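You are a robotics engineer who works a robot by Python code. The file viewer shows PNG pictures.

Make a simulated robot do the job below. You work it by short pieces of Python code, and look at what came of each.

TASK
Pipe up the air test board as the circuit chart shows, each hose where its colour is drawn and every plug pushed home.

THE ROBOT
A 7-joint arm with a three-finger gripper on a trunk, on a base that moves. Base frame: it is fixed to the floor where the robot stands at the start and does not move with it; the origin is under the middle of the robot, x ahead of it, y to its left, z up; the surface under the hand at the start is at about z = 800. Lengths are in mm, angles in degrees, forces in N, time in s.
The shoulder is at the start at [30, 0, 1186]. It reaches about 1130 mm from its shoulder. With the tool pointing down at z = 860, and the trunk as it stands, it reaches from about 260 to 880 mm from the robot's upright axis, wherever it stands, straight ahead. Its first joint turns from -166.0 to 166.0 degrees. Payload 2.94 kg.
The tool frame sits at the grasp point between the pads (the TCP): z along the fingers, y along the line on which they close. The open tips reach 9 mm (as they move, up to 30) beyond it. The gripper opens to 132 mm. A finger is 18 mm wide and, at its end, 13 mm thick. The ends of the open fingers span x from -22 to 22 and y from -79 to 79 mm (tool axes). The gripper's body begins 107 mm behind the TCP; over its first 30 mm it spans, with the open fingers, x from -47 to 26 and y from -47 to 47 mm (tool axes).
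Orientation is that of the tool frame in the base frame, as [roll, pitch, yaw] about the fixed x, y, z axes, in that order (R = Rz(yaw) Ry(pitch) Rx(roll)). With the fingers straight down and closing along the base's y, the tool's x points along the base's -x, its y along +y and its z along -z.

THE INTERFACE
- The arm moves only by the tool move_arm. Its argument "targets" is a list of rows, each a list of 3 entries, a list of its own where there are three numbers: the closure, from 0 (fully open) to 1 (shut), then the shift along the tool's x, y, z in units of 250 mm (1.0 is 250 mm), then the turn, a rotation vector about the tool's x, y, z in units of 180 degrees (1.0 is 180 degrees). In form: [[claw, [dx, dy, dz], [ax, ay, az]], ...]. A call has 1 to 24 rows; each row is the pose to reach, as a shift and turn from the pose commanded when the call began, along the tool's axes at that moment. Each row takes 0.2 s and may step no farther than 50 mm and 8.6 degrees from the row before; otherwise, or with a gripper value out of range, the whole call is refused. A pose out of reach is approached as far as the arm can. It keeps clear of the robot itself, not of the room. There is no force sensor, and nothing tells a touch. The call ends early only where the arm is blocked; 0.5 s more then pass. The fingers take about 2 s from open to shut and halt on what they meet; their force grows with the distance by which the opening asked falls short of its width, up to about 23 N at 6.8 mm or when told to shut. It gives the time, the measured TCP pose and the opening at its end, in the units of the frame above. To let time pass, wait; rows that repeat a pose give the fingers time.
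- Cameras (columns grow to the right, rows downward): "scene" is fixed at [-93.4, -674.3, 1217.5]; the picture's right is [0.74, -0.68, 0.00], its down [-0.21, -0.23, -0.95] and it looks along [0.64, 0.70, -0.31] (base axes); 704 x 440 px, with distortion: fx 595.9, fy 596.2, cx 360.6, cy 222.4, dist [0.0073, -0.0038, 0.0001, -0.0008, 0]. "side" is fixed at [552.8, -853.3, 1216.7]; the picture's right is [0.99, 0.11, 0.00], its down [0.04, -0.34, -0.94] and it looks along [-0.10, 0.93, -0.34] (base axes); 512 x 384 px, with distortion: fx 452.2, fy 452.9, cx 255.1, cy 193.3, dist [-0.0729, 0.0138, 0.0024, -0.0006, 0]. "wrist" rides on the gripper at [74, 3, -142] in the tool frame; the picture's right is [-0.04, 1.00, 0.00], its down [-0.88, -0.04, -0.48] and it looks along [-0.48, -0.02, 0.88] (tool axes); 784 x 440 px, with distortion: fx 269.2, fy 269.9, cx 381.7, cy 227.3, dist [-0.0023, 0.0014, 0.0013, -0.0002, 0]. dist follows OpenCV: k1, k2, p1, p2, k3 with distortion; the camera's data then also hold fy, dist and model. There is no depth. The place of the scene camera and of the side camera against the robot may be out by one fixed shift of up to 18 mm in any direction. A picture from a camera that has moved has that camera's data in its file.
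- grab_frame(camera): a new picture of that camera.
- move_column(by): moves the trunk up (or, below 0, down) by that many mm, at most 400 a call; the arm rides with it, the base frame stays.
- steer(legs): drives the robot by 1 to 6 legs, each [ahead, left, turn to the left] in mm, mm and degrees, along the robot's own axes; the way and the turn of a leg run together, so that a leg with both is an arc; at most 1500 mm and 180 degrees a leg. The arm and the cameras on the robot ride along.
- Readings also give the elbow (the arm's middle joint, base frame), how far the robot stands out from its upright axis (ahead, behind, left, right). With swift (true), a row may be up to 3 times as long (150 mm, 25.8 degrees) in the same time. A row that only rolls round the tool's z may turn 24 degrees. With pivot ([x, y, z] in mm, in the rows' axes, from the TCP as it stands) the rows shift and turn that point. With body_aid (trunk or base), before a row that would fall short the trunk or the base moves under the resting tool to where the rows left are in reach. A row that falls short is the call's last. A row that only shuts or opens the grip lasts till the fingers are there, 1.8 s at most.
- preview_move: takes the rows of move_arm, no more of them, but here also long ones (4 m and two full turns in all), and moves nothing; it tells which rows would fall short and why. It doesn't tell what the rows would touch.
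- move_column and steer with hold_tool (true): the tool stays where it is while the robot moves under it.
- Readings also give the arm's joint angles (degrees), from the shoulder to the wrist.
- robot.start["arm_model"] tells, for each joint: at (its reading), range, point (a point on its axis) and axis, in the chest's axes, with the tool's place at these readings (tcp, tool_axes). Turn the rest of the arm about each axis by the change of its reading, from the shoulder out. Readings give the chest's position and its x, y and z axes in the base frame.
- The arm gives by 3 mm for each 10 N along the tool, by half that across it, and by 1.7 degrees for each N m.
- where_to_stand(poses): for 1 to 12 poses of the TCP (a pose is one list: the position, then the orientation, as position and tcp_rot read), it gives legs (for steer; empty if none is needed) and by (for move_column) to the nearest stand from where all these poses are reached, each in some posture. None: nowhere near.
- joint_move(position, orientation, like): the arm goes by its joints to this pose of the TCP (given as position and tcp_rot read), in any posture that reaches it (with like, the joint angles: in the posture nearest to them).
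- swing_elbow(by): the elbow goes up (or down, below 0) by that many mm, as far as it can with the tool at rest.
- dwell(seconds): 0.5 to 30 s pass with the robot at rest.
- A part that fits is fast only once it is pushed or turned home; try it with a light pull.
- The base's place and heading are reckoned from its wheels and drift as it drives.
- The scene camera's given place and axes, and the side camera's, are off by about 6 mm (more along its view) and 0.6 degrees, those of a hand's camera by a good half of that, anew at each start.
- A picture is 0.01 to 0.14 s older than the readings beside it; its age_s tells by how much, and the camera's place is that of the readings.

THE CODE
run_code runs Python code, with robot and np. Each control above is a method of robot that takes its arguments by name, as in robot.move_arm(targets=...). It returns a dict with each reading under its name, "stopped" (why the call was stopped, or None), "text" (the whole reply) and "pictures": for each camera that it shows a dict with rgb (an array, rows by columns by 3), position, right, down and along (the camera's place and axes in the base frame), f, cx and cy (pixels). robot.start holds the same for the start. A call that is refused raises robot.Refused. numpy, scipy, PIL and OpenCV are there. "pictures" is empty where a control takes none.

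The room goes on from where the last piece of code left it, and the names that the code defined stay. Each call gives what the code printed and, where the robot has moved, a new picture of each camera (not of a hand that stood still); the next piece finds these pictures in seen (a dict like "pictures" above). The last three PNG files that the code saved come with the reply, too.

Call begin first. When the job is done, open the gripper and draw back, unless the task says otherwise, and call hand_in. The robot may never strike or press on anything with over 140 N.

Request:
begin()

```text
The code runs in /workdir/runs/start0.
clock: 0.0
position: [459.6, -276.3, 1144.6]
tcp_rot: [180.0, -0.1, -180.0]
finger_gap: 131.9
joint angles: [33.0, 2.2, 21.1, 98.8, 0.1, 57.9, -33.0]
elbow: [144.7, -73.1, 1599.7]
trunk travel left (down, up): [-250.0, 290.0]
robot x, y, heading: [-0.4, -3.2, -0.1]
stands out: [523.0, 270.0, 272.0, 366.0]
chest position: [3.9, -0.3, 1186.1]
chest axes: [[1.0, 0.0, -0.0033], [0.0, 1.0, 0.0009], [0.0033, -0.0009, 1.0]]
at 0 s; pictures: scene, wrist, side
```

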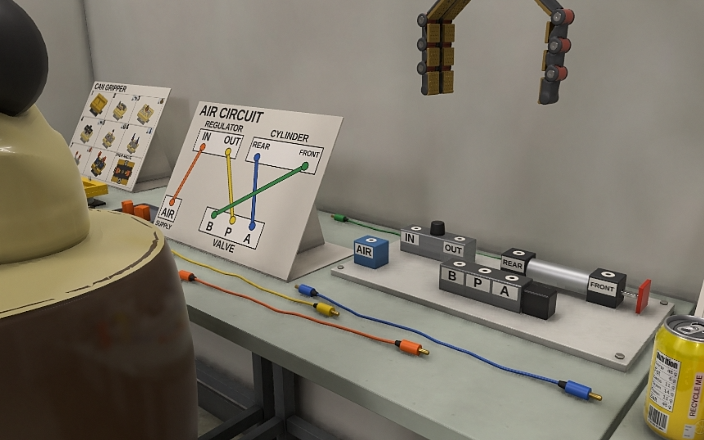

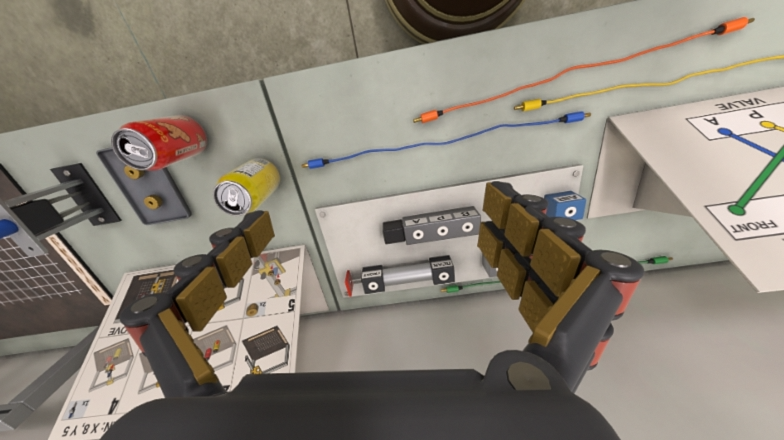

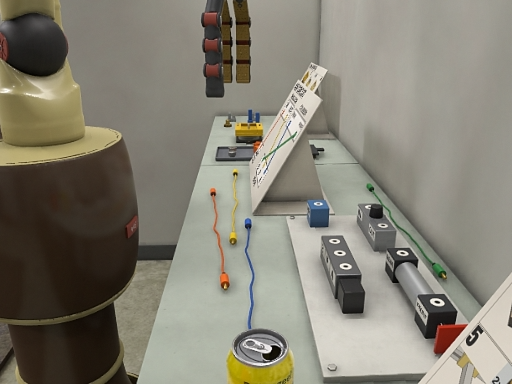

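```python
from PIL import Image
import cv2, json
S=robot.start
print(S.keys())
for k,v in S.items():
    if k not in('pictures',): print(k,v)
for c,p in S['pictures'].items():
    print(c,{k:v for k,v in p.items() if k!='rgb'})
def sv(p,name,box=None,s=2):
    im=Image.fromarray(p['rgb'])
    if box: im=im.crop(box)
    im=im.resize((int(im.width*s),int(im.height*s)),Image.LANCZOS); im.save(name)
sv(S['pictures']['scene'],'a.png',(140,80,704,440),3)
sv(S['pictures']['wrist'],'b.png',None,2)
sv(S['pictures']['side'],'c.png',(150,120,512,384),4)
```

```text
dict_keys(['stopped', 'text', 'clock', 'position', 'tcp_rot', 'finger_gap', 'joint angles', 'elbow', 'trunk travel left (down, up)', 'robot x, y, heading', 'stands out', 'chest position', 'chest axes', 'pictures', 'arm_model'])
stopped None
text clock: 0.0
position: [459.6, -276.3, 1144.6]
tcp_rot: [180.0, -0.1, -180.0]
finger_gap: 131.9
joint angles: [33.0, 2.2, 21.1, 98.8, 0.1, 57.9, -33.0]
elbow: [144.7, -73.1, 1599.7]
trunk travel left (down, up): [-250.0, 290.0]
robot x, y, heading: [-0.4, -3.2, -0.1]
stands out: [523.0, 270.0, 272.0, 366.0]
chest position: [3.9, -0.3, 1186.1]
chest axes: [[1.0, 0.0, -0.0033], [0.0, 1.0, 0.0009], [0.0033, -0.0009, 1.0]]
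clock 0.0
position [459.6, -276.3, 1144.6]
tcp_rot [180.0, -0.1, -180.0]
finger_gap 131.9
joint angles [33.0, 2.2, 21.1, 98.8, 0.1, 57.9, -33.0]
elbow [144.7, -73.1, 1599.7]
trunk travel left (down, up) [-250.0, 290.0]
robot x, y, heading [-0.4, -3.2, -0.1]
stands out [523.0, 270.0, 272.0, 366.0]
chest position [3.9, -0.3, 1186.1]
chest axes [[1.0, 0.0, -0.0033], [0.0, 1.0, 0.0009], [0.0033, -0.0009, 1.0]]
arm_model {'at': [33.0, 2.15, 21.12, 98.76, 0.08, 57.86, -33.05], 'range': [[-164.0, 164.0], [-84.0, 118.0], [-26.0, 95.0], [2.0, 147.0], [-164.0, 164.0], [-115.0, 115.0], [-172.0, 172.0]], 'point': [[26.7, 0.9, -176.8], [26.1, 1.0, 1.2], [32.4, -3.3, 224.6], [137.9, -72.1, 414.0], [250.4, -145.1, 379.6], [450.4, -274.9, 231.5], [450.8, -274.9, 161.5]], 'axis': [[0.0033, -0.0009, -1.0], [0.5447, 0.8386, 0.0011], [0.5447, 0.8386, 0.0011], [0.5447, 0.8386, 0.0011], [0.7127, -0.4622, -0.5277], [0.5453, 0.8382, 0.0023], [0.0056, -0.0009, -1.0]], 'slides': [False, False, False, False, False, False, False], 'tcp': [451.9, -275.1, -36.5], 'tool_axes': [[-1.0, -0.0001, -0.0056], [-0.0001, 1.0, -0.0009], [0.0056, -0.0009, -1.0]]}
scene {'position': array([ -93.4, -674.3, 1217.5]), 'right': array([ 0.7373, -0.6755,  0.    ]), 'down': array([-0.2097, -0.2289, -0.9506]), 'along': array([ 0.6422,  0.7009, -0.3104]), 'f': 595.9, 'cx': 360.6, 'cy': 222.4, 'fy': 596.2, 'dist': array([ 0.0073, -0.0038,  0.0001, -0.0008,  0.    ]), 'model': 'radial', 'age_s': 0.12}
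wrist {'position': array([ 385.2, -273.1, 1286.8]), 'right': array([ 4.190e-02,  9.992e-01, -1.000e-04]), 'down': array([ 0.8792, -0.0368,  0.475 ]), 'along': array([ 0.4746, -0.02  , -0.8799]), 'f': 269.2, 'cx': 381.7, 'cy': 227.3, 'fy': 269.9, 'dist': array([-0.0023,  0.0014,  0.0013, -0.0002,  0.    ]), 'model': 'radial', 'age_s': 0.104}
side {'position': array([ 552.8, -853.3, 1216.7]), 'right': array([0.9945, 0.1052, 0.    ]), 'down': array([ 0.036 , -0.3405, -0.9396]), 'along': array([-0.0988,  0.9344, -0.3424]), 'f': 452.2, 'cx': 255.1, 'cy': 193.3, 'fy': 452.9, 'dist': array([-0.0729,  0.0138,  0.0024, -0.0006,  0.    ]), 'model': 'radial', 'age_s': 0.114}
at 0 s; pictures: a.png, b.png, c.png
```

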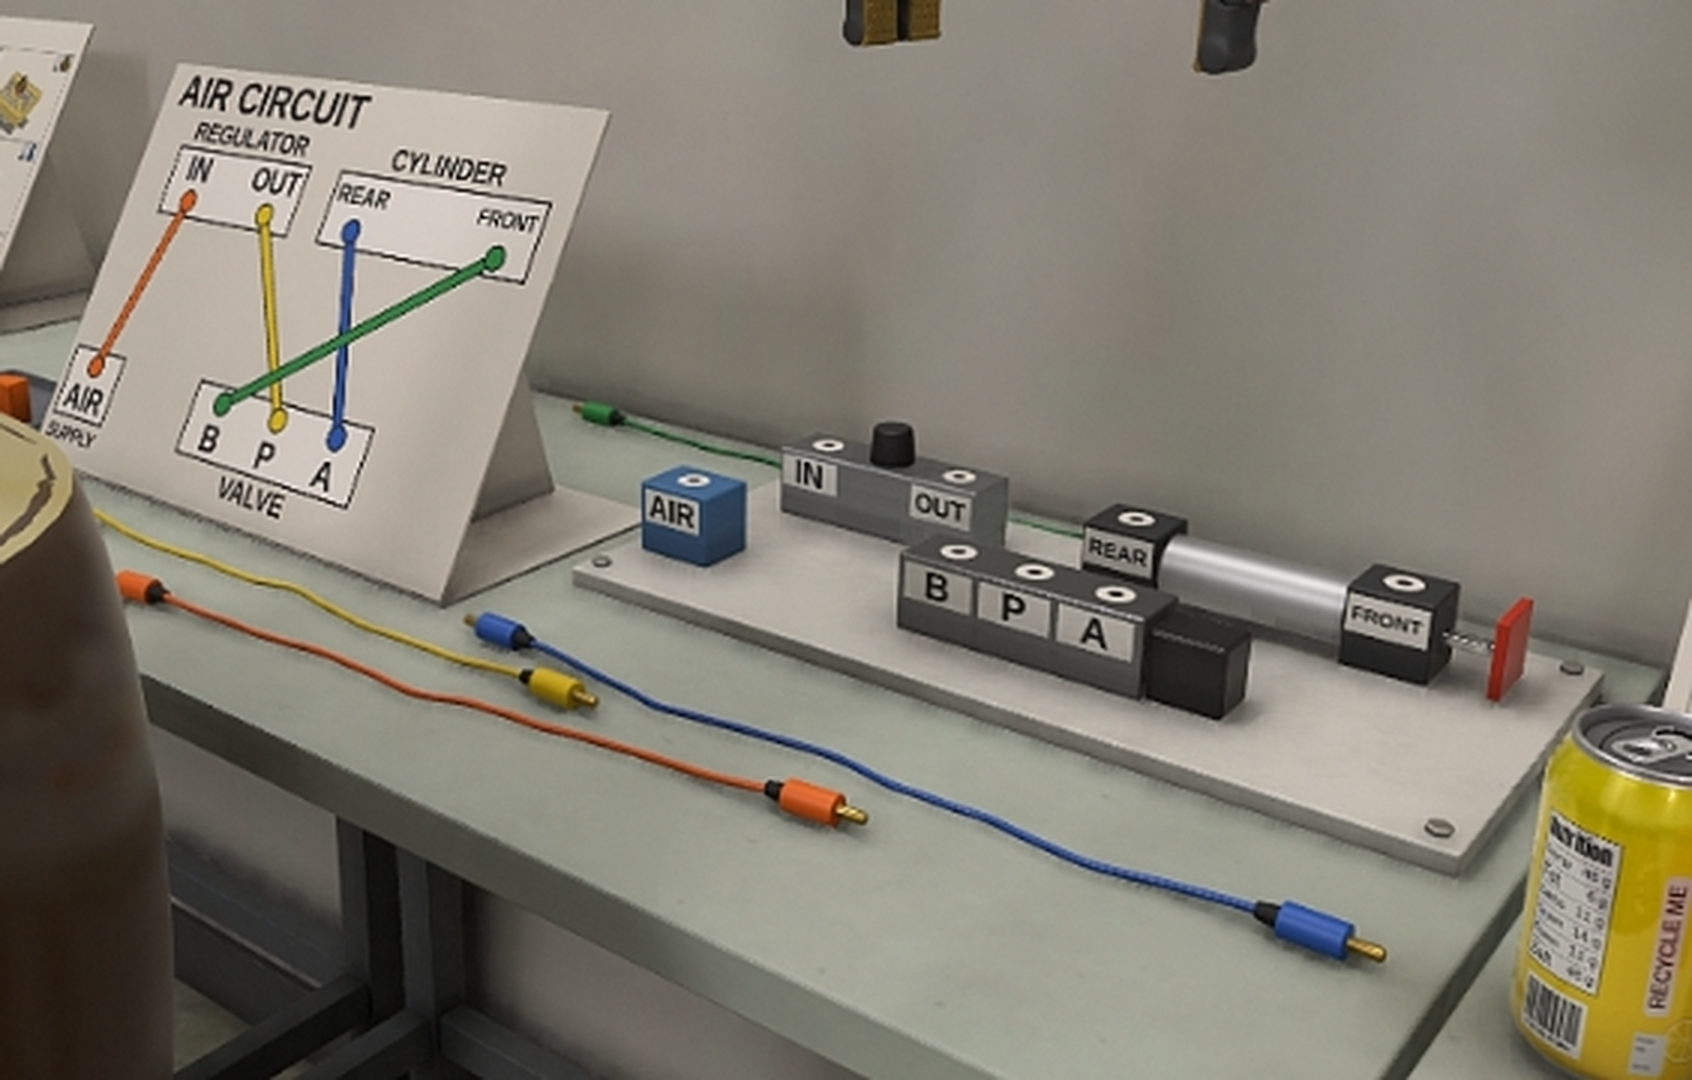

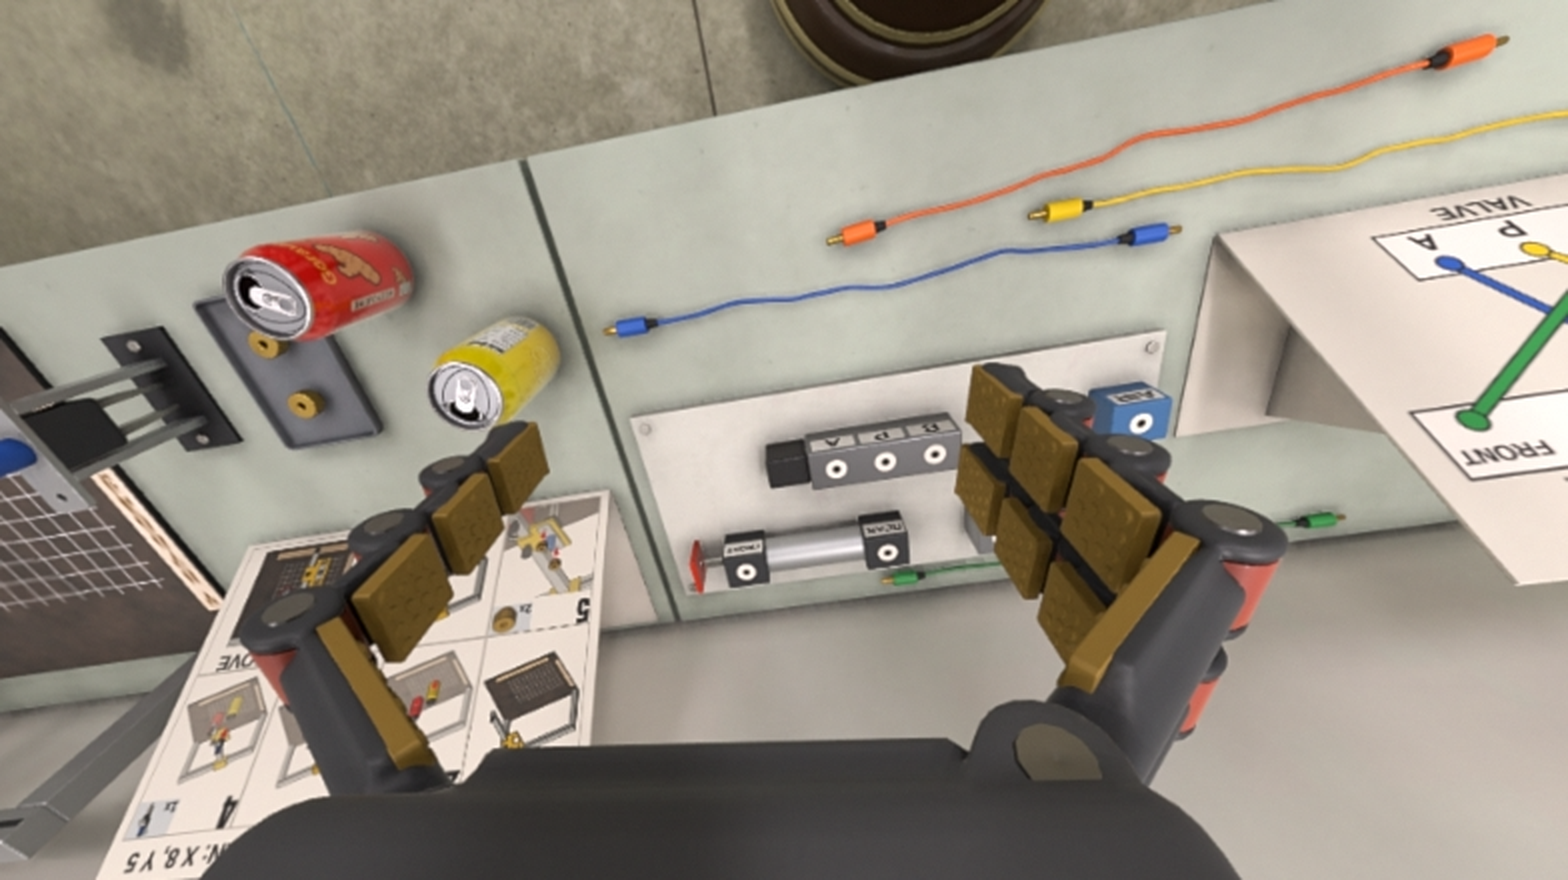

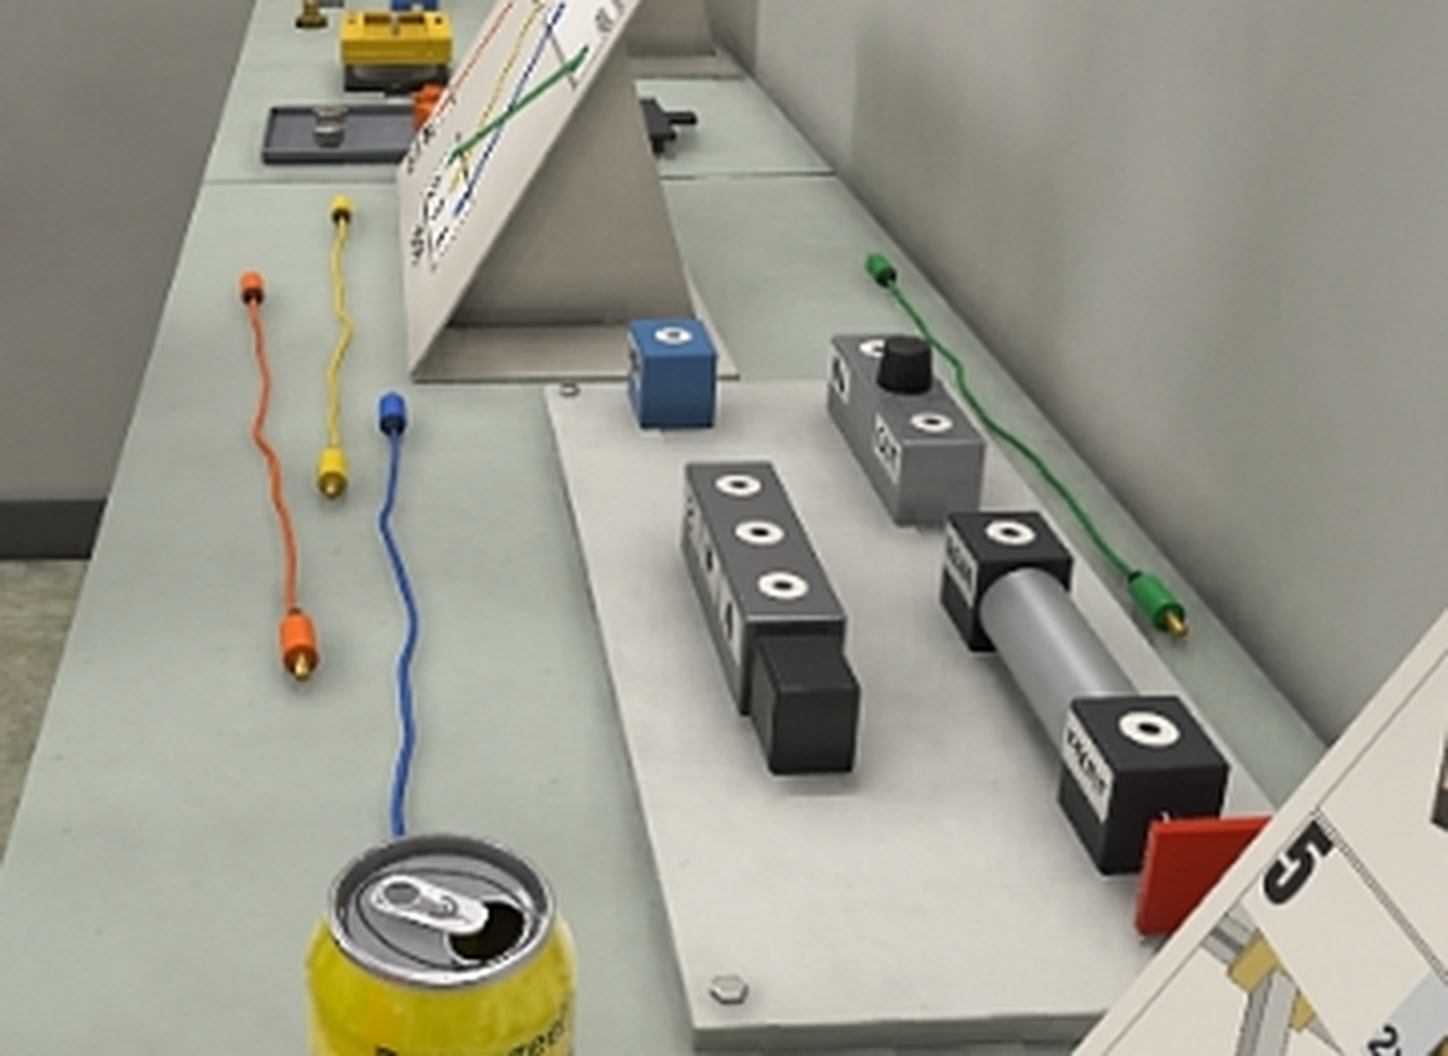

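```python
from scipy.spatial.transform import Rotation as Rot
np.set_printoptions(precision=2,suppress=True,linewidth=160)
def K(p): return np.array([[p['f'],0,p['cx']],[0,p.get('fy',p['f']),p['cy']],[0,0,1.]])
def camR(p):
    M=np.array([p['right'],p['down'],p['along']],float).T
    u,s,vt=np.linalg.svd(M); return u@vt
def ray(p,uv):
    n=cv2.undistortPoints(np.array([[uv]],float),K(p),np.array(p['dist'],float))[0,0]
    d=camR(p)@np.array([n[0],n[1],1]); return np.array(p['position'],float),d/np.linalg.norm(d)
def proj(p,X):
    X=np.atleast_2d(np.array(X,float)); c=(X-p['position'])@camR(p)
    uv=cv2.projectPoints(c,np.zeros(3),np.zeros(3),K(p),np.array(p['dist'],float))[0][:,0]
    return uv if len(uv)>1 else uv[0]
def onz(p,uv,z):
    o,d=ray(p,uv); return o+d*(z-o[2])/d[2]
def tri(obs):
    A=np.zeros((3,3));b=np.zeros(3)
    for p,uv in obs:
        o,d=ray(p,uv);M=np.eye(3)-np.outer(d,d);A+=M;b+=M@o
    X=np.linalg.solve(A,b)
    return X,[np.round(proj(p,X)-uv,1).tolist() for p,uv in obs]
P0=S['pictures']
sc=lambda u,v:(P0['scene'],(140+u/3-.33,80+v/3-.33))
wr=lambda u,v:(P0['wrist'],(u/2-.25,v/2-.25))
sd=lambda u,v:(P0['side'],(150+u/4-.37,120+v/4-.37))
pts={'AIR':[sc(693,481),wr(1141,423),sd(673,335)],
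'IN':[sc(828,445),sd(877,348)],
'OUT':[sc(958,476),sd(931,422)],
'B':[sc(958,552),wr(935,454),sd(738,485)],
'P':[sc(1034,571),wr(885,461),sd(759,532)],
'A':[sc(1115,594),wr(836,468),sd(783,585)],
'REAR':[sc(1135,519),wr(887,552),sd(1009,532)],
'FRONT':[sc(1403,582),wr(746,572),sd(1148,728)],
'or1':[sc(810,803),wr(858,233),sd(297,640)],
'or2':[sc(138,586),wr(1471,51),sd(252,285)],
'ye1':[sc(556,688),wr(1064,210),sd(332,467)],
'bl2':[sc(497,629),wr(1150,234),sd(392,408)],
'bl1':[sc(1314,931),wr(631,327)],
'gr2':[sc(600,414),wr(1320,521),sd(880,267)],
'gr1':[wr(905,578),sd(1153,597)],
}
for k,o in pts.items(): print(k,*tri(o))
print('ye2',onz(*sd(342,207),808))
for n,o in dict(chartcorner=[sc(443,603),wr(1218,236),sd(413,378)],charttop=[sc(610,112),wr(1517,583)],can=[sc(1655,745),wr(466,394),sd(441,908)],boardc=[sc(573,572),wr(1165,331),sd(545,388)],boardc2=[sc(1458,858),wr(631,416),sd(694,1028)]).items(): print(n,*tri(o))
print('wall',onz(*sd(835,175),800),onz(*sd(1325,740),800),onz(*wr(680,620),800),onz(*wr(1450,522),800))
print('front edge',onz(*wr(522,160),800),onz(*wr(1270,2),800))
print('chart5',onz(*wr(608,492),800),onz(*wr(250,548),800))
```

```text
AIR [591.79  45.07 865.26] [[0.8, -2.6], [1.2, -1.4], [0.2, 2.1]]
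IN [696.34  36.21 865.83] [[-0.4, -2.4], [-0.3, 2.1]]
OUT [710.   -55.32 865.57] [[-0.4, -2.2], [-0.3, 2.1]]
B [ 615.93 -130.81  865.42] [[-0.2, -2.5], [0.0, -0.9], [0.3, 1.9]]
P [ 621.72 -175.    865.94] [[-0.5, -2.2], [-0.1, -0.5], [0.1, 1.8]]
A [ 627.97 -218.84  865.42] [[-0.9, -2.3], [-0.3, -0.2], [-0.0, 2.1]]
REAR [ 725.07 -166.55  865.88] [[-0.7, -2.3], [-0.2, -0.0], [-0.2, 2.3]]
FRONT [ 745.76 -307.99  865.44] [[-2.2, -1.9], [-0.8, 0.4], [0.2, 2.4]]
or1 [ 432.88 -198.12  815.88] [[0.6, -3.3], [0.4, -3.1], [1.4, 2.3]]
or2 [329.6  232.83 815.05] [[1.0, -2.7], [4.0, -5.0], [1.0, 2.2]]
ye1 [422.24 -33.84 816.66] [[1.0, -3.3], [1.5, -3.3], [0.9, 2.5]]
bl2 [443.11  40.74 817.42] [[1.5, -2.9], [2.4, -3.1], [0.5, 2.5]]
bl1 [ 508.42 -397.73  809.12] [[-0.5, 0.1], [-0.2, 0.2]]
gr2 [737.59 301.55 818.1 ] [[0.3, -3.2], [0.7, -1.2], [0.2, 2.5]]
gr1 [ 798.56 -132.51  823.32] [[0.1, 0.6], [-0.6, 0.5]]
ye2 [353.88 449.29 808.  ]
chartcorner [448.34  99.81 811.66] [[0.8, -2.5], [1.6, -2.5], [0.6, 2.0]]
charttop [ 595.88  120.81 1067.33] [[1.1, 0.7], [3.6, -0.3]]
can [ 521.25 -496.75  926.41] [[-4.7, -0.6], [-2.7, 0.4], [1.5, 1.9]]
boardc [524.67  76.   817.86] [[0.8, -3.2], [1.4, -2.2], [0.5, 2.4]]
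boardc2 [ 590.94 -411.82  817.35] [[-4.1, -2.1], [-1.6, 0.1], [1.0, 2.5]]
wall [741.92 607.41 800.  ] [ 854.21 -202.1   800.  ] [ 872.91 -396.82  800.  ] [761.22 466.55 800.  ]
front edge [ 373.91 -464.98  800.  ] [298.67  89.12 800.  ]
chart5 [ 685.3  -452.17  800.  ] [ 741.69 -870.32  800.  ]
at 0 s; pictures: none, as the robot has not moved
```

```python
import time,pickle
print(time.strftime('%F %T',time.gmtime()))
last=S; CL=0.0; LOG=[]
def Rof(r): return Rot.from_euler('xyz',r['tcp_rot'],degrees=True).as_matrix()
def Pof(r): return np.array(r['position'],float)
def eul(R): return Rot.from_matrix(R).as_euler('xyz',degrees=True).tolist()
def st(r=None):
    r=r or last
    print('t',r['clock'],'pos',r['position'],'rot',r['tcp_rot'],'gap',r['finger_gap'],'J',r['joint angles'],'stop',r['stopped'])
def upd(r):
    global last
    last=r
    if r.get('pictures'): LOG.append(r)
    return r
def mkrows(path,claw,step,astep,p0=None,R0=None):
    p0=Pof(last) if p0 is None else p0; R0=Rof(last) if R0 is None else R0
    out=[];pa,Ra=p0,R0
    for pb,Rb in path:
        pb=np.array(pb,float);rv=Rot.from_matrix(Ra.T@Rb).as_rotvec()
        n=max(1,int(np.ceil(max(np.linalg.norm(pb-pa)/step,np.degrees(np.linalg.norm(rv))/astep))))
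        for i in range(1,n+1):
            out.append((pa+(pb-pa)*i/n,Ra@Rot.from_rotvec(rv*i/n).as_matrix()))
        pa,Ra=pb,Rb
    return out
def rel(poses,p0,R0,claw):
    return [[float(claw),(R0.T@(p-p0)/250).tolist(),(Rot.from_matrix(R0.T@R).as_rotvec()/np.pi).tolist()] for p,R in poses]
def follow(path,claw=None,step=30,astep=6,quiet=False,**kw):
    global CL
    if claw is not None: CL=claw
    p0,R0=Pof(last),Rof(last)
    poses=mkrows(path,CL,step,astep)
    while poses:
        ch,poses=poses[:24],poses[24:]
        r=upd(robot.move_arm(targets=rel(ch,p0,R0,CL),**kw))
        p0,R0=ch[-1]
        if r['stopped'] or np.linalg.norm(Pof(r)-p0)>8:
            print('!!',r['text']); return False
    if not quiet: st()
    return True
def goto(p,R=None,**kw): return follow([(p,Rof(last) if R is None else R)],**kw)
def grip(c,n=2):
    global CL
    CL=c; upd(robot.move_arm(targets=[[float(c),[0,0,0],[0,0,0]]]*n)); st()
def prev(path):
    r=robot.preview_move(targets=rel(path,Pof(last),Rof(last),CL)); print(r['text']); return r
Rdown=np.diag([-1.,1,-1])
def Rz(a): return Rot.from_euler('z',a,degrees=True).as_matrix()
def Ry(a): return Rot.from_euler('y',a,degrees=True).as_matrix()
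def Rx(a): return Rot.from_euler('x',a,degrees=True).as_matrix()
goto([480,-230,1000],Rdown)
print(last['text'])
grip(0.7,4); G70=last
grip(0.87,4); G87=last
def montage(items,name):
    ims=[]
    for p,box,s in items:
        im=Image.fromarray(p['rgb']).crop(box); ims.append(im.resize((int(im.width*s),int(im.height*s)),Image.BICUBIC))
    M=Image.new('RGB',(sum(i.width for i in ims),max(i.height for i in ims)));x=0
    for i in ims: M.paste(i,(x,0));x+=i.width
    M.save(name)
def around(p,X,h): 
    u,v=np.round(proj(p,X)).astype(int); return (u-h,v-h,u+h,v+h)
montage([(last['pictures'][c],around(last['pictures'][c],Pof(last)+[0,0,40],75),5) for c in('scene','side')],'a.png')
```

```text
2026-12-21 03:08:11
t 2.5 pos [480.7, -229.9, 1002.6] rot [179.9, -0.1, -180.0] gap 131.9 J [27.3, 8.1, 29.5, 101.8, 0.1, 40.6, -27.4] stop None
clock: 2.5
position: [480.7, -229.9, 1002.6]
tcp_rot: [179.9, -0.1, -180.0]
finger_gap: 131.9
joint angles: [27.3, 8.1, 29.5, 101.8, 0.1, 40.6, -27.4]
elbow: [209.2, -89.8, 1562.0]
joints allow a turn about the tool's z of: [200.0, -140.0]
trunk travel left (down, up): [-250.0, 290.0]
robot x, y, heading: [-0.4, -3.2, -0.1]
stands out: [545.0, 270.0, 273.0, 319.0]
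chest position: [5.0, -1.0, 1185.9]
chest axes: [[1.0, 0.0, -0.0038], [0.0, 1.0, 0.0007], [0.0038, -0.0007, 1.0]]
t 4.8 pos [480.7, -229.8, 1002.6] rot [180.0, -0.1, -180.0] gap 39.9 J [27.3, 8.0, 29.5, 101.8, 0.0, 40.5, -27.3] stop None
t 6.5 pos [480.7, -231.1, 1001.9] rot [180.0, -0.2, -180.0] gap 16.7 J [27.3, 8.2, 29.5, 101.7, 0.0, 40.5, -27.3] stop None
Traceback (most recent call last):
  File "code3", line 64, in <module>
    montage([(last['pictures'][c],around(last['pictures'][c],Pof(last)+[0,0,40],75),5) for c in('scene','side')],'a.png')
              ~~~~~~~~~~~~~~~~^^^
KeyError: 'scene'
at 6 s; pictures: scene, wrist, side
```

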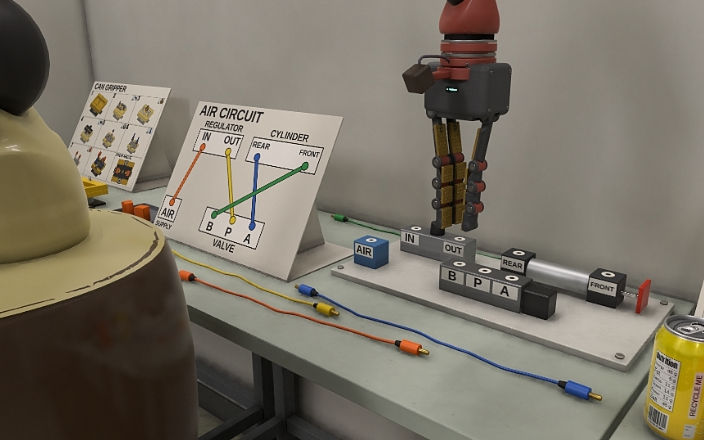

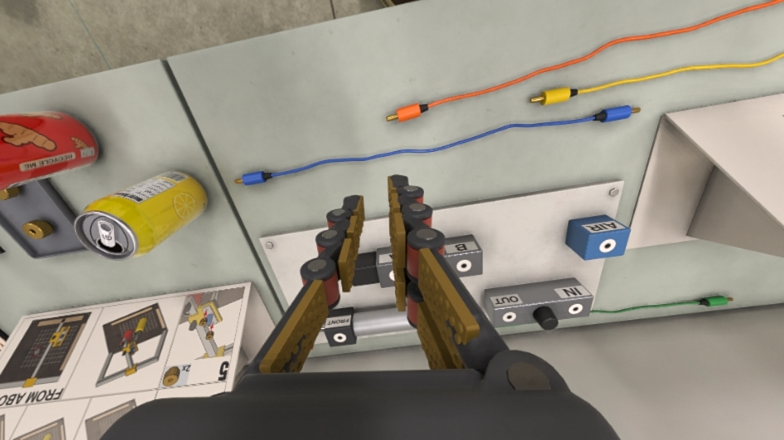

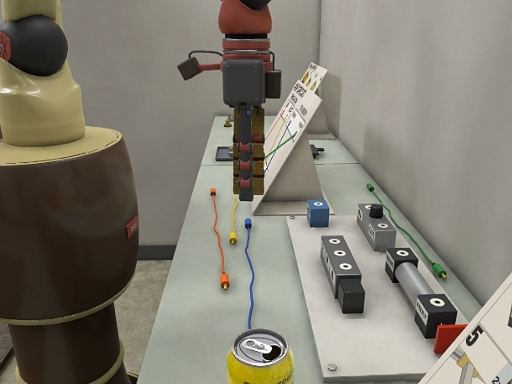

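```python
print(last['pictures'].keys(), seen.keys())
montage([(seen[c],around(seen[c],Pof(last)+[0,0,40],75),5) for c in('scene','side')],'a.png')
g=robot.grab_frame(camera='wrist'); print(g.keys(), g['pictures'].keys(), g['text'])
sv(seen['wrist'],'b.png',(270,130,500,380),4)
for c in ('scene','side'): print(c,proj(seen[c],Pof(last)),proj(seen[c],Pof(last)-[0,0,30]),around(seen[c],Pof(last)+[0,0,40],75))
print(proj(seen['wrist'],Pof(last)),proj(seen['wrist'],Pof(last)-[0,0,30]))
```

```text
dict_keys([]) dict_keys(['scene', 'wrist', 'side'])
dict_keys(['stopped', 'text', 'taken', 'pictures']) dict_keys(['wrist']) taken
scene [459.51 208.92] [458.3  231.59] (np.int64(386), np.int64(103), np.int64(536), np.int64(253))
side [250.82 184.66] [250.89 203.78] (np.int64(176), np.int64(83), np.int64(326), np.int64(233))
[379.42 225.76] [379.7  205.48]
at 6 s; pictures: a.png, b.png
```

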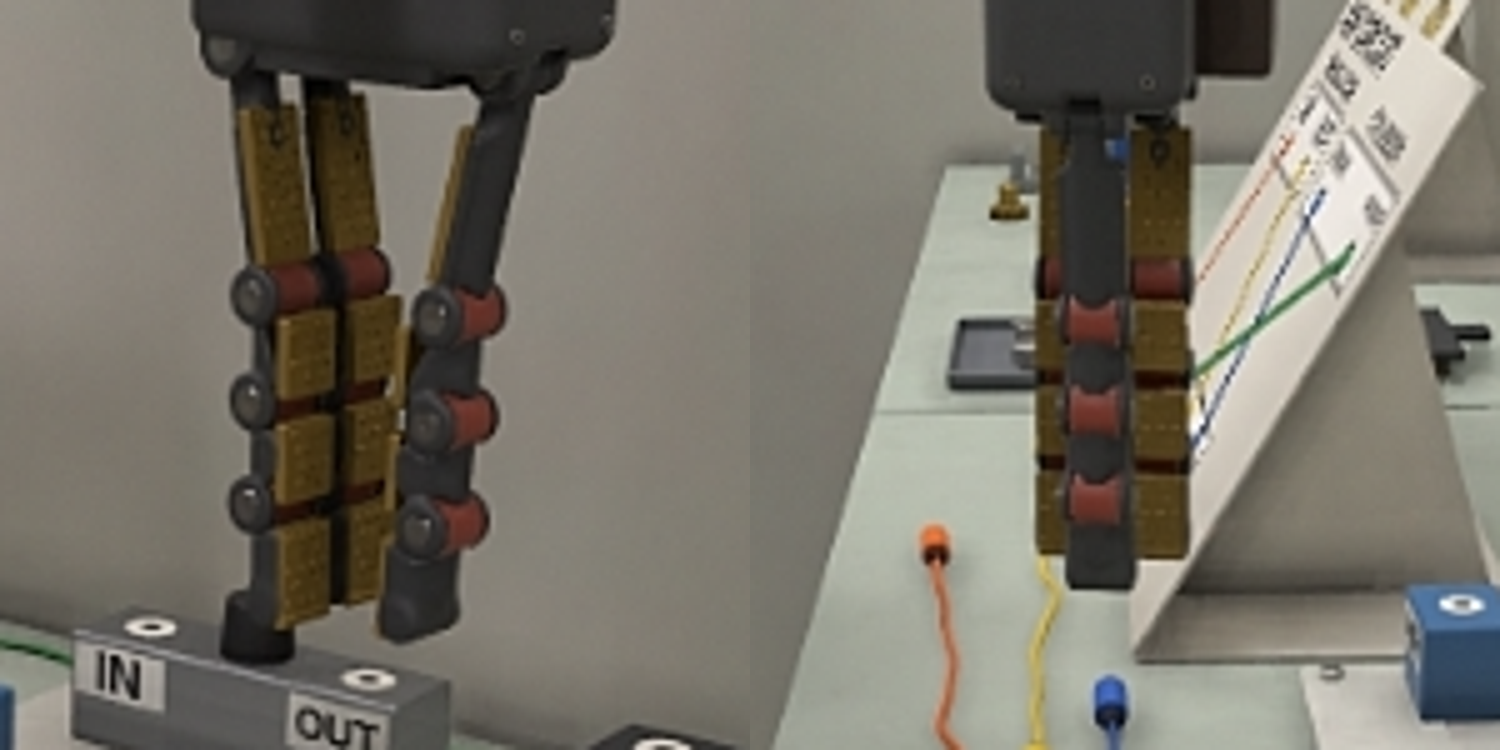

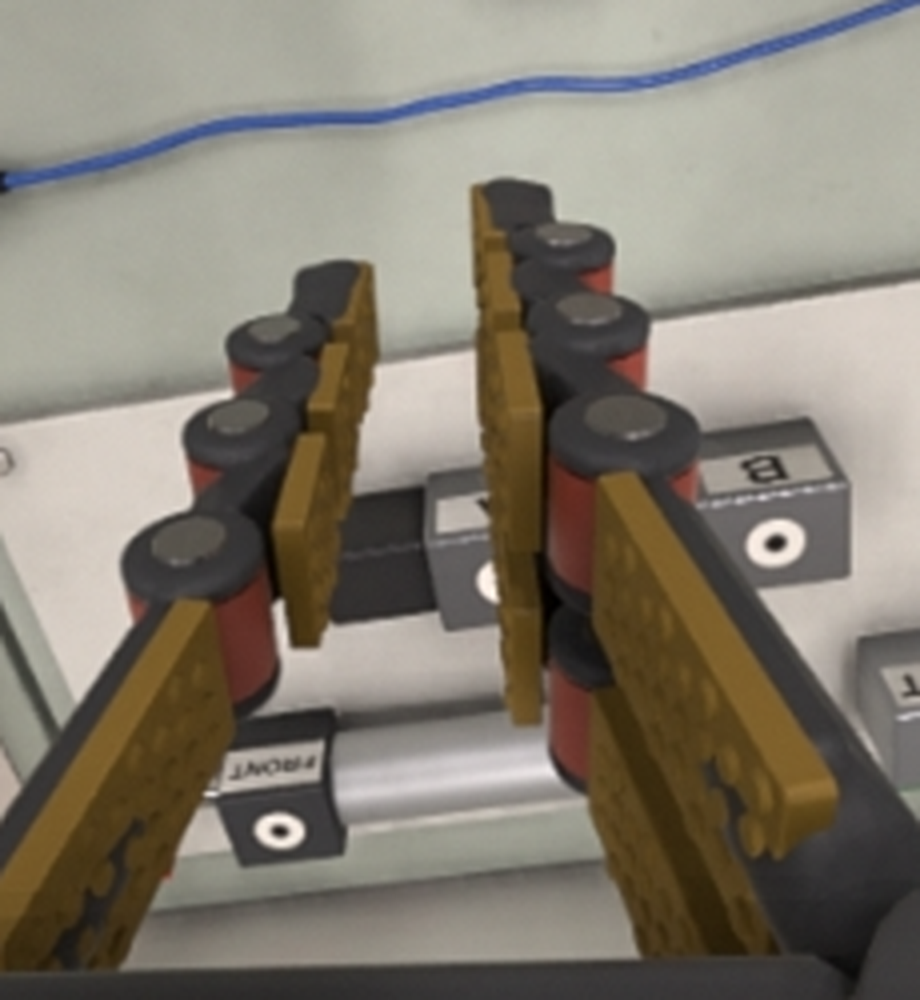

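```python
TH=np.radians(7.9); U=np.array([-np.sin(TH),np.cos(TH),0]); V=np.array([np.cos(TH),np.sin(TH),0]); Z=np.array([0,0,1.])
def W(u,v,z): return u*U+v*V+z*Z
def uv(X): X=np.array(X,float); return np.array([X@U,X@V,X[2]])
def snap(cams=('wrist','scene','side')):
    d={c:robot.grab_frame(camera=c)['pictures'][c] for c in cams}
    d['p']=Pof(last); d['R']=Rof(last); d['gap']=last['finger_gap']; d['J']=last['joint angles']; d['chest']=last['chest position']
    return d
def Rt(az,t):
    # tool x (camera side) heads to azimuth az (deg, from V toward U); tool z tilted by t toward that azimuth
    h=np.cos(np.radians(az))*V+np.sin(np.radians(az))*U; t=np.radians(t)
    z=np.sin(t)*h-np.cos(t)*Z; x=np.cos(t)*h+np.sin(t)*Z
    return np.array([x,np.cross(z,x),z]).T
CAL=[snap()]
grip(0.3,2)
for (u,v,z,az,t) in [(-250,620,980,180,0),(-130,640,970,180,10),(-330,640,970,180,10),(-250,620,1000,140,0),(-230,620,980,90,0),(-200,620,980,90,20),(-250,620,1000,140,0),(-250,620,1000,210,0),(-230,620,980,260,0)]:
    if not goto(W(u,v,z),Rt(az,t),step=40,astep=8): break
    upd(robot.dwell(seconds=0.5)); CAL.append(snap())
def sheet(ps,name,cols=2,s=1):
    h,w=ps[0]['rgb'].shape[:2]; rows=(len(ps)+cols-1)//cols
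    M=Image.new('RGB',(w*cols,h*rows))
    for i,p in enumerate(ps): M.paste(Image.fromarray(p['rgb']),(i%cols*w,i//cols*h))
    M.resize((int(M.width*s),int(M.height*s))).save(name)
sheet([c['wrist'] for c in CAL[1:]],'a.png',3,0.8)
```

```text
t 8.2 pos [480.4, -231.1, 1002.3] rot [-179.9, -0.1, -180.0] gap 92.3 J [27.2, 8.0, 29.5, 101.8, -0.1, 40.4, -27.2] stop None
t 9.8 pos [646.7, -160.7, 981.9] rot [179.8, 0.3, -172.2] gap 92.3 J [14.8, 25.6, 24.6, 81.6, 0.3, 47.6, -22.8] stop None
t 12.3 pos [651.0, -41.1, 970.1] rot [179.7, -9.9, -172.2] gap 92.3 J [3.2, 31.1, 22.6, 77.0, -1.9, 58.8, -10.0] stop None
t 14.4 pos [679.6, -236.9, 970.4] rot [-179.9, -10.2, -171.7] gap 92.3 J [18.4, 41.1, 17.9, 64.8, -5.1, 65.0, -24.3] stop None
t 16.6 pos [648.3, -161.9, 999.1] rot [-179.9, 0.2, 147.8] gap 92.3 J [14.7, 24.6, 24.5, 80.9, -0.2, 49.5, 17.7] stop None
t 19.1 pos [647.0, -141.6, 981.4] rot [-179.9, -0.3, 97.9] gap 92.3 J [13.1, 24.7, 25.7, 81.8, 0.3, 47.5, 68.9] stop None
t 20.8 pos [641.3, -113.1, 978.5] rot [179.9, -19.9, 97.6] gap 92.3 J [18.3, 29.1, 24.6, 78.2, 21.3, 58.4, 51.2] stop None
t 23.7 pos [648.1, -161.5, 1002.6] rot [179.8, 0.0, 148.0] gap 92.3 J [14.8, 23.8, 25.6, 80.0, 0.3, 50.2, 17.0] stop None
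t 26.6 pos [649.0, -162.5, 999.8] rot [-180.0, 0.1, -141.9] gap 92.3 J [14.7, 24.0, 25.9, 79.7, 0.0, 50.0, -52.7] stop None
t 29.1 pos [646.8, -141.3, 979.9] rot [-180.0, -0.1, -91.7] gap 92.3 J [13.1, 24.1, 27.2, 80.8, 0.1, 47.6, -101.4] stop None
at 30 s; pictures: scene, wrist, side, a.png
```

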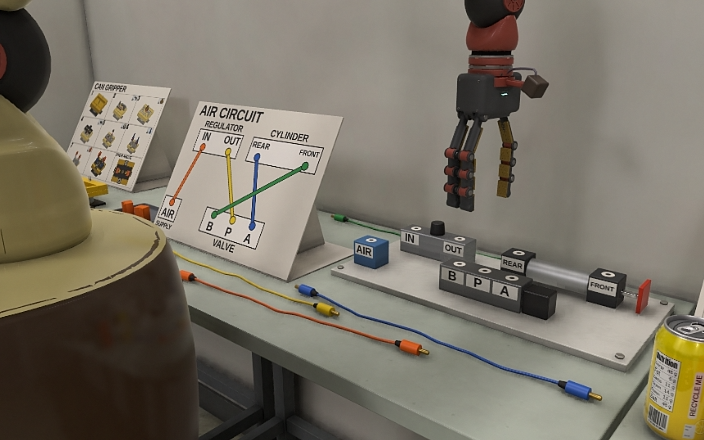

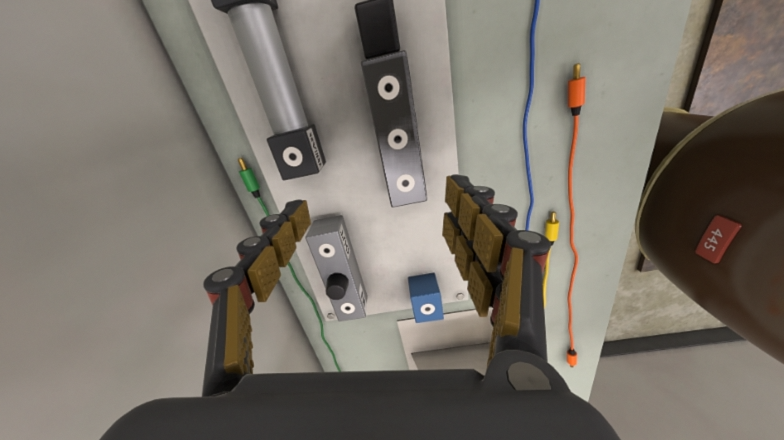

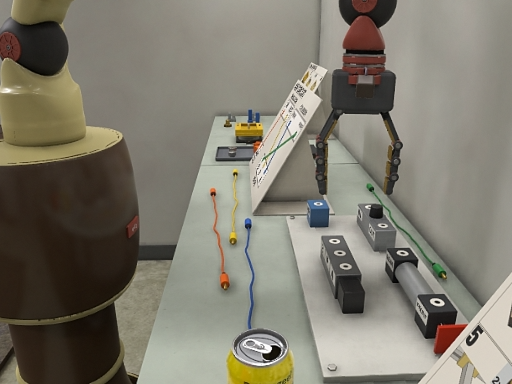

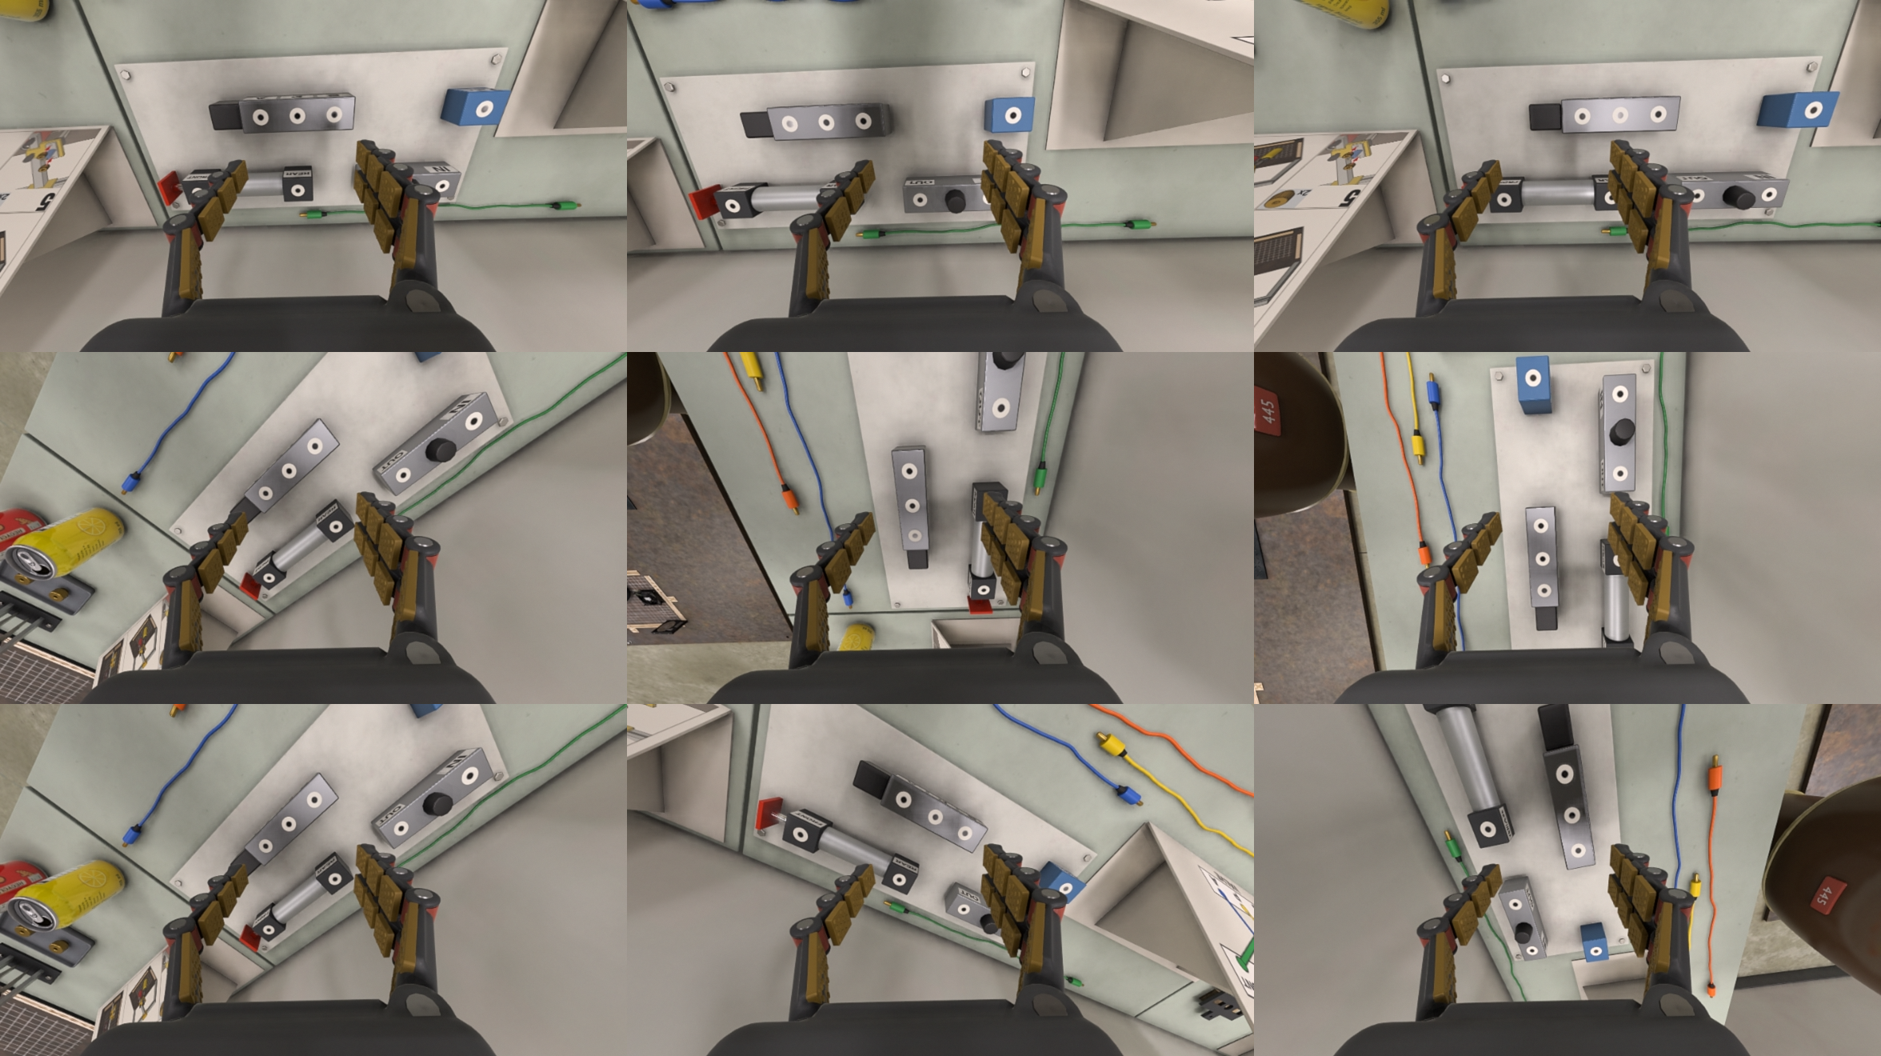

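```python
from scipy.optimize import least_squares
from scipy import ndimage as ndi
PORT={k:tri(pts[k])[0]*[1,1,0]+[0,0,860] for k in ['AIR','IN','OUT','B','P','A','REAR','FRONT']}
def rectify(p,c,h=30,res=0.25,e1=None,e2=None):
    e1=np.array([1.,0,0]) if e1 is None else e1; e2=np.array([0,1.,0]) if e2 is None else e2
    g=np.arange(-h,h+1e-6,res); A,B=np.meshgrid(g,g)
    X=c+A[...,None]*e1+B[...,None]*e2
    m=proj(p,X.reshape(-1,3)).reshape(A.shape+(2,)).astype(np.float32)
    return cv2.remap(p['rgb'],m[...,0],m[...,1],cv2.INTER_CUBIC),g
def findport(p,c,h=26,ro=10.5,ri=3.7):
    im,g=rectify(p,c,h); gr=im.astype(np.float32).min(2)
    t=np.arange(-13.5,13.51,.25); r=np.hypot(*np.meshgrid(t,t))
    T=ndi.gaussian_filter(((r<ro)&(r>ri)).astype(np.float32),3)
    m=cv2.matchTemplate(gr,T,cv2.TM_CCOEFF_NORMED,mask=(r<13.5).astype(np.float32)); m=np.nan_to_num(m,nan=0,posinf=0,neginf=0)
    j,i=np.unravel_index(m.argmax(),m.shape); n=len(t)//2
    X=c+[g[i+n],g[j+n],0]
    return X,float(m.max()),im
OBS=[];tiles=[]
for i,c in enumerate(CAL):
    row=[]
    for k,X in PORT.items():
        Y,s,im=findport(c['wrist'],X); row.append(cv2.resize(im,(100,100)))
        if s>0.8: OBS.append((i,k,proj(c['wrist'],Y),s))
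        print(f'{k}:{s:.2f} {(Y-X)[:2]}',end=' ')
    print(); tiles.append(np.hstack(row))
Image.fromarray(np.vstack(tiles)).save('a.png')
for c in CAL:
    w=c['wrist']; print(c['R'].T@(w['position']-c['p']), Rot.from_matrix(c['R'].T@camR(w)).as_rotvec(degrees=True))
```

```text
AIR:0.95 [3.75 1.  ] IN:0.93 [5.  1.5] OUT:0.92 [3.25 1.  ] B:0.92 [2.5  1.25] P:0.10 [12.5  -5.25] A:0.45 [  3.5 -10.5] REAR:0.22 [-12.5   12.25] FRONT:0.95 [0.   2.25] 
AIR:0.89 [6.  1.5] IN:0.84 [5.75 2.5 ] OUT:0.33 [-10.25  -9.  ] B:0.65 [4.75 3.25] P:0.81 [5. 4.] A:0.88 [4.75 4.25] REAR:0.93 [4. 4.] FRONT:0.50 [0.25 6.5 ] 
AIR:0.91 [7.5  2.25] IN:0.39 [ 12.5  -10.75] OUT:0.88 [6.   2.75] B:0.86 [6.5 3.5] P:0.83 [6.5 4.5] A:0.84 [6. 5.] REAR:0.33 [12.25  9.5 ] FRONT:0.92 [3.   6.25] 
AIR:0.92 [ 8.   -1.25] IN:0.86 [ 8.25 -0.5 ] OUT:0.53 [ 6.75 -0.25] B:0.68 [ 7.25 -0.25] P:0.78 [7.   0.75] A:0.71 [6.5  0.75] REAR:0.48 [6.25 1.  ] FRONT:0.92 [4.   1.75] 
AIR:0.00 [-10.25  -5.5 ] IN:0.84 [5.75 0.25] OUT:0.82 [4.25 0.5 ] B:0.70 [4.25 1.25] P:0.86 [4.   1.75] A:0.84 [3.5 1.5] REAR:0.94 [3.75 1.5 ] FRONT:0.95 [1.75 1.75] 
AIR:0.00 [-12.5 -12.5] IN:0.00 [-12.5 -12.5] OUT:0.66 [0.5 4.5] B:0.82 [1.25 5.5 ] P:0.83 [1.25 6.25] A:0.80 [0.75 6.5 ] REAR:0.13 [-12.5 -12.5] FRONT:0.93 [-2.   7.5] 
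AIR:0.90 [3.5 3. ] IN:0.77 [2.75 3.  ] OUT:0.69 [1.   4.25] B:0.72 [1.75 6.  ] P:0.86 [1.5 6.5] A:0.81 [0.75 6.75] REAR:0.44 [0.25 6.25] FRONT:0.13 [ 7.5 10. ] 
AIR:0.00 [-11.25  11.75] IN:0.84 [4.75 1.25] OUT:0.82 [3.5  1.25] B:0.70 [3.5  1.75] P:0.86 [3.5  2.25] A:0.84 [3.   2.25] REAR:0.94 [3.  2.5] FRONT:0.95 [1.25 2.75] 
AIR:0.86 [7.25 2.25] IN:0.29 [ 9.   12.25] OUT:0.86 [6.75 2.  ] B:0.73 [6.5  3.25] P:0.83 [6.5  3.25] A:0.90 [6.25 3.5 ] REAR:0.93 [5.75 3.5 ] FRONT:0.91 [3.5 4.5] 
AIR:0.95 [9.25 5.75] IN:0.87 [9.5  5.75] OUT:0.82 [7.75 6.  ] B:0.71 [8.5 7. ] P:0.84 [8.25 7.75] A:0.90 [8. 8.] REAR:0.90 [7.25 7.75] FRONT:0.00 [-12.5 -12.5] 
[  75.69    4.5  -141.64] [-22.02 -22.9   90.4 ]
[  74.29    3.54 -140.87] [-22.03 -22.68  90.25]
[  74.35    2.39 -142.03] [-21.83 -22.95  90.17]
[  75.73    2.38 -141.33] [-21.97 -22.84  90.29]
[  73.07    4.28 -142.24] [-21.95 -22.97  90.49]
[  74.24    2.32 -140.55] [-21.95 -22.75  90.45]
[  74.7     4.71 -141.41] [-21.93 -22.79  90.57]
[  74.09    3.02 -142.39] [-21.82 -22.86  90.35]
[  74.57    4.32 -141.1 ] [-21.81 -22.91  90.46]
[  73.97    3.49 -141.57] [-21.75 -22.75  90.33]
at 30 s; pictures: a.png
```

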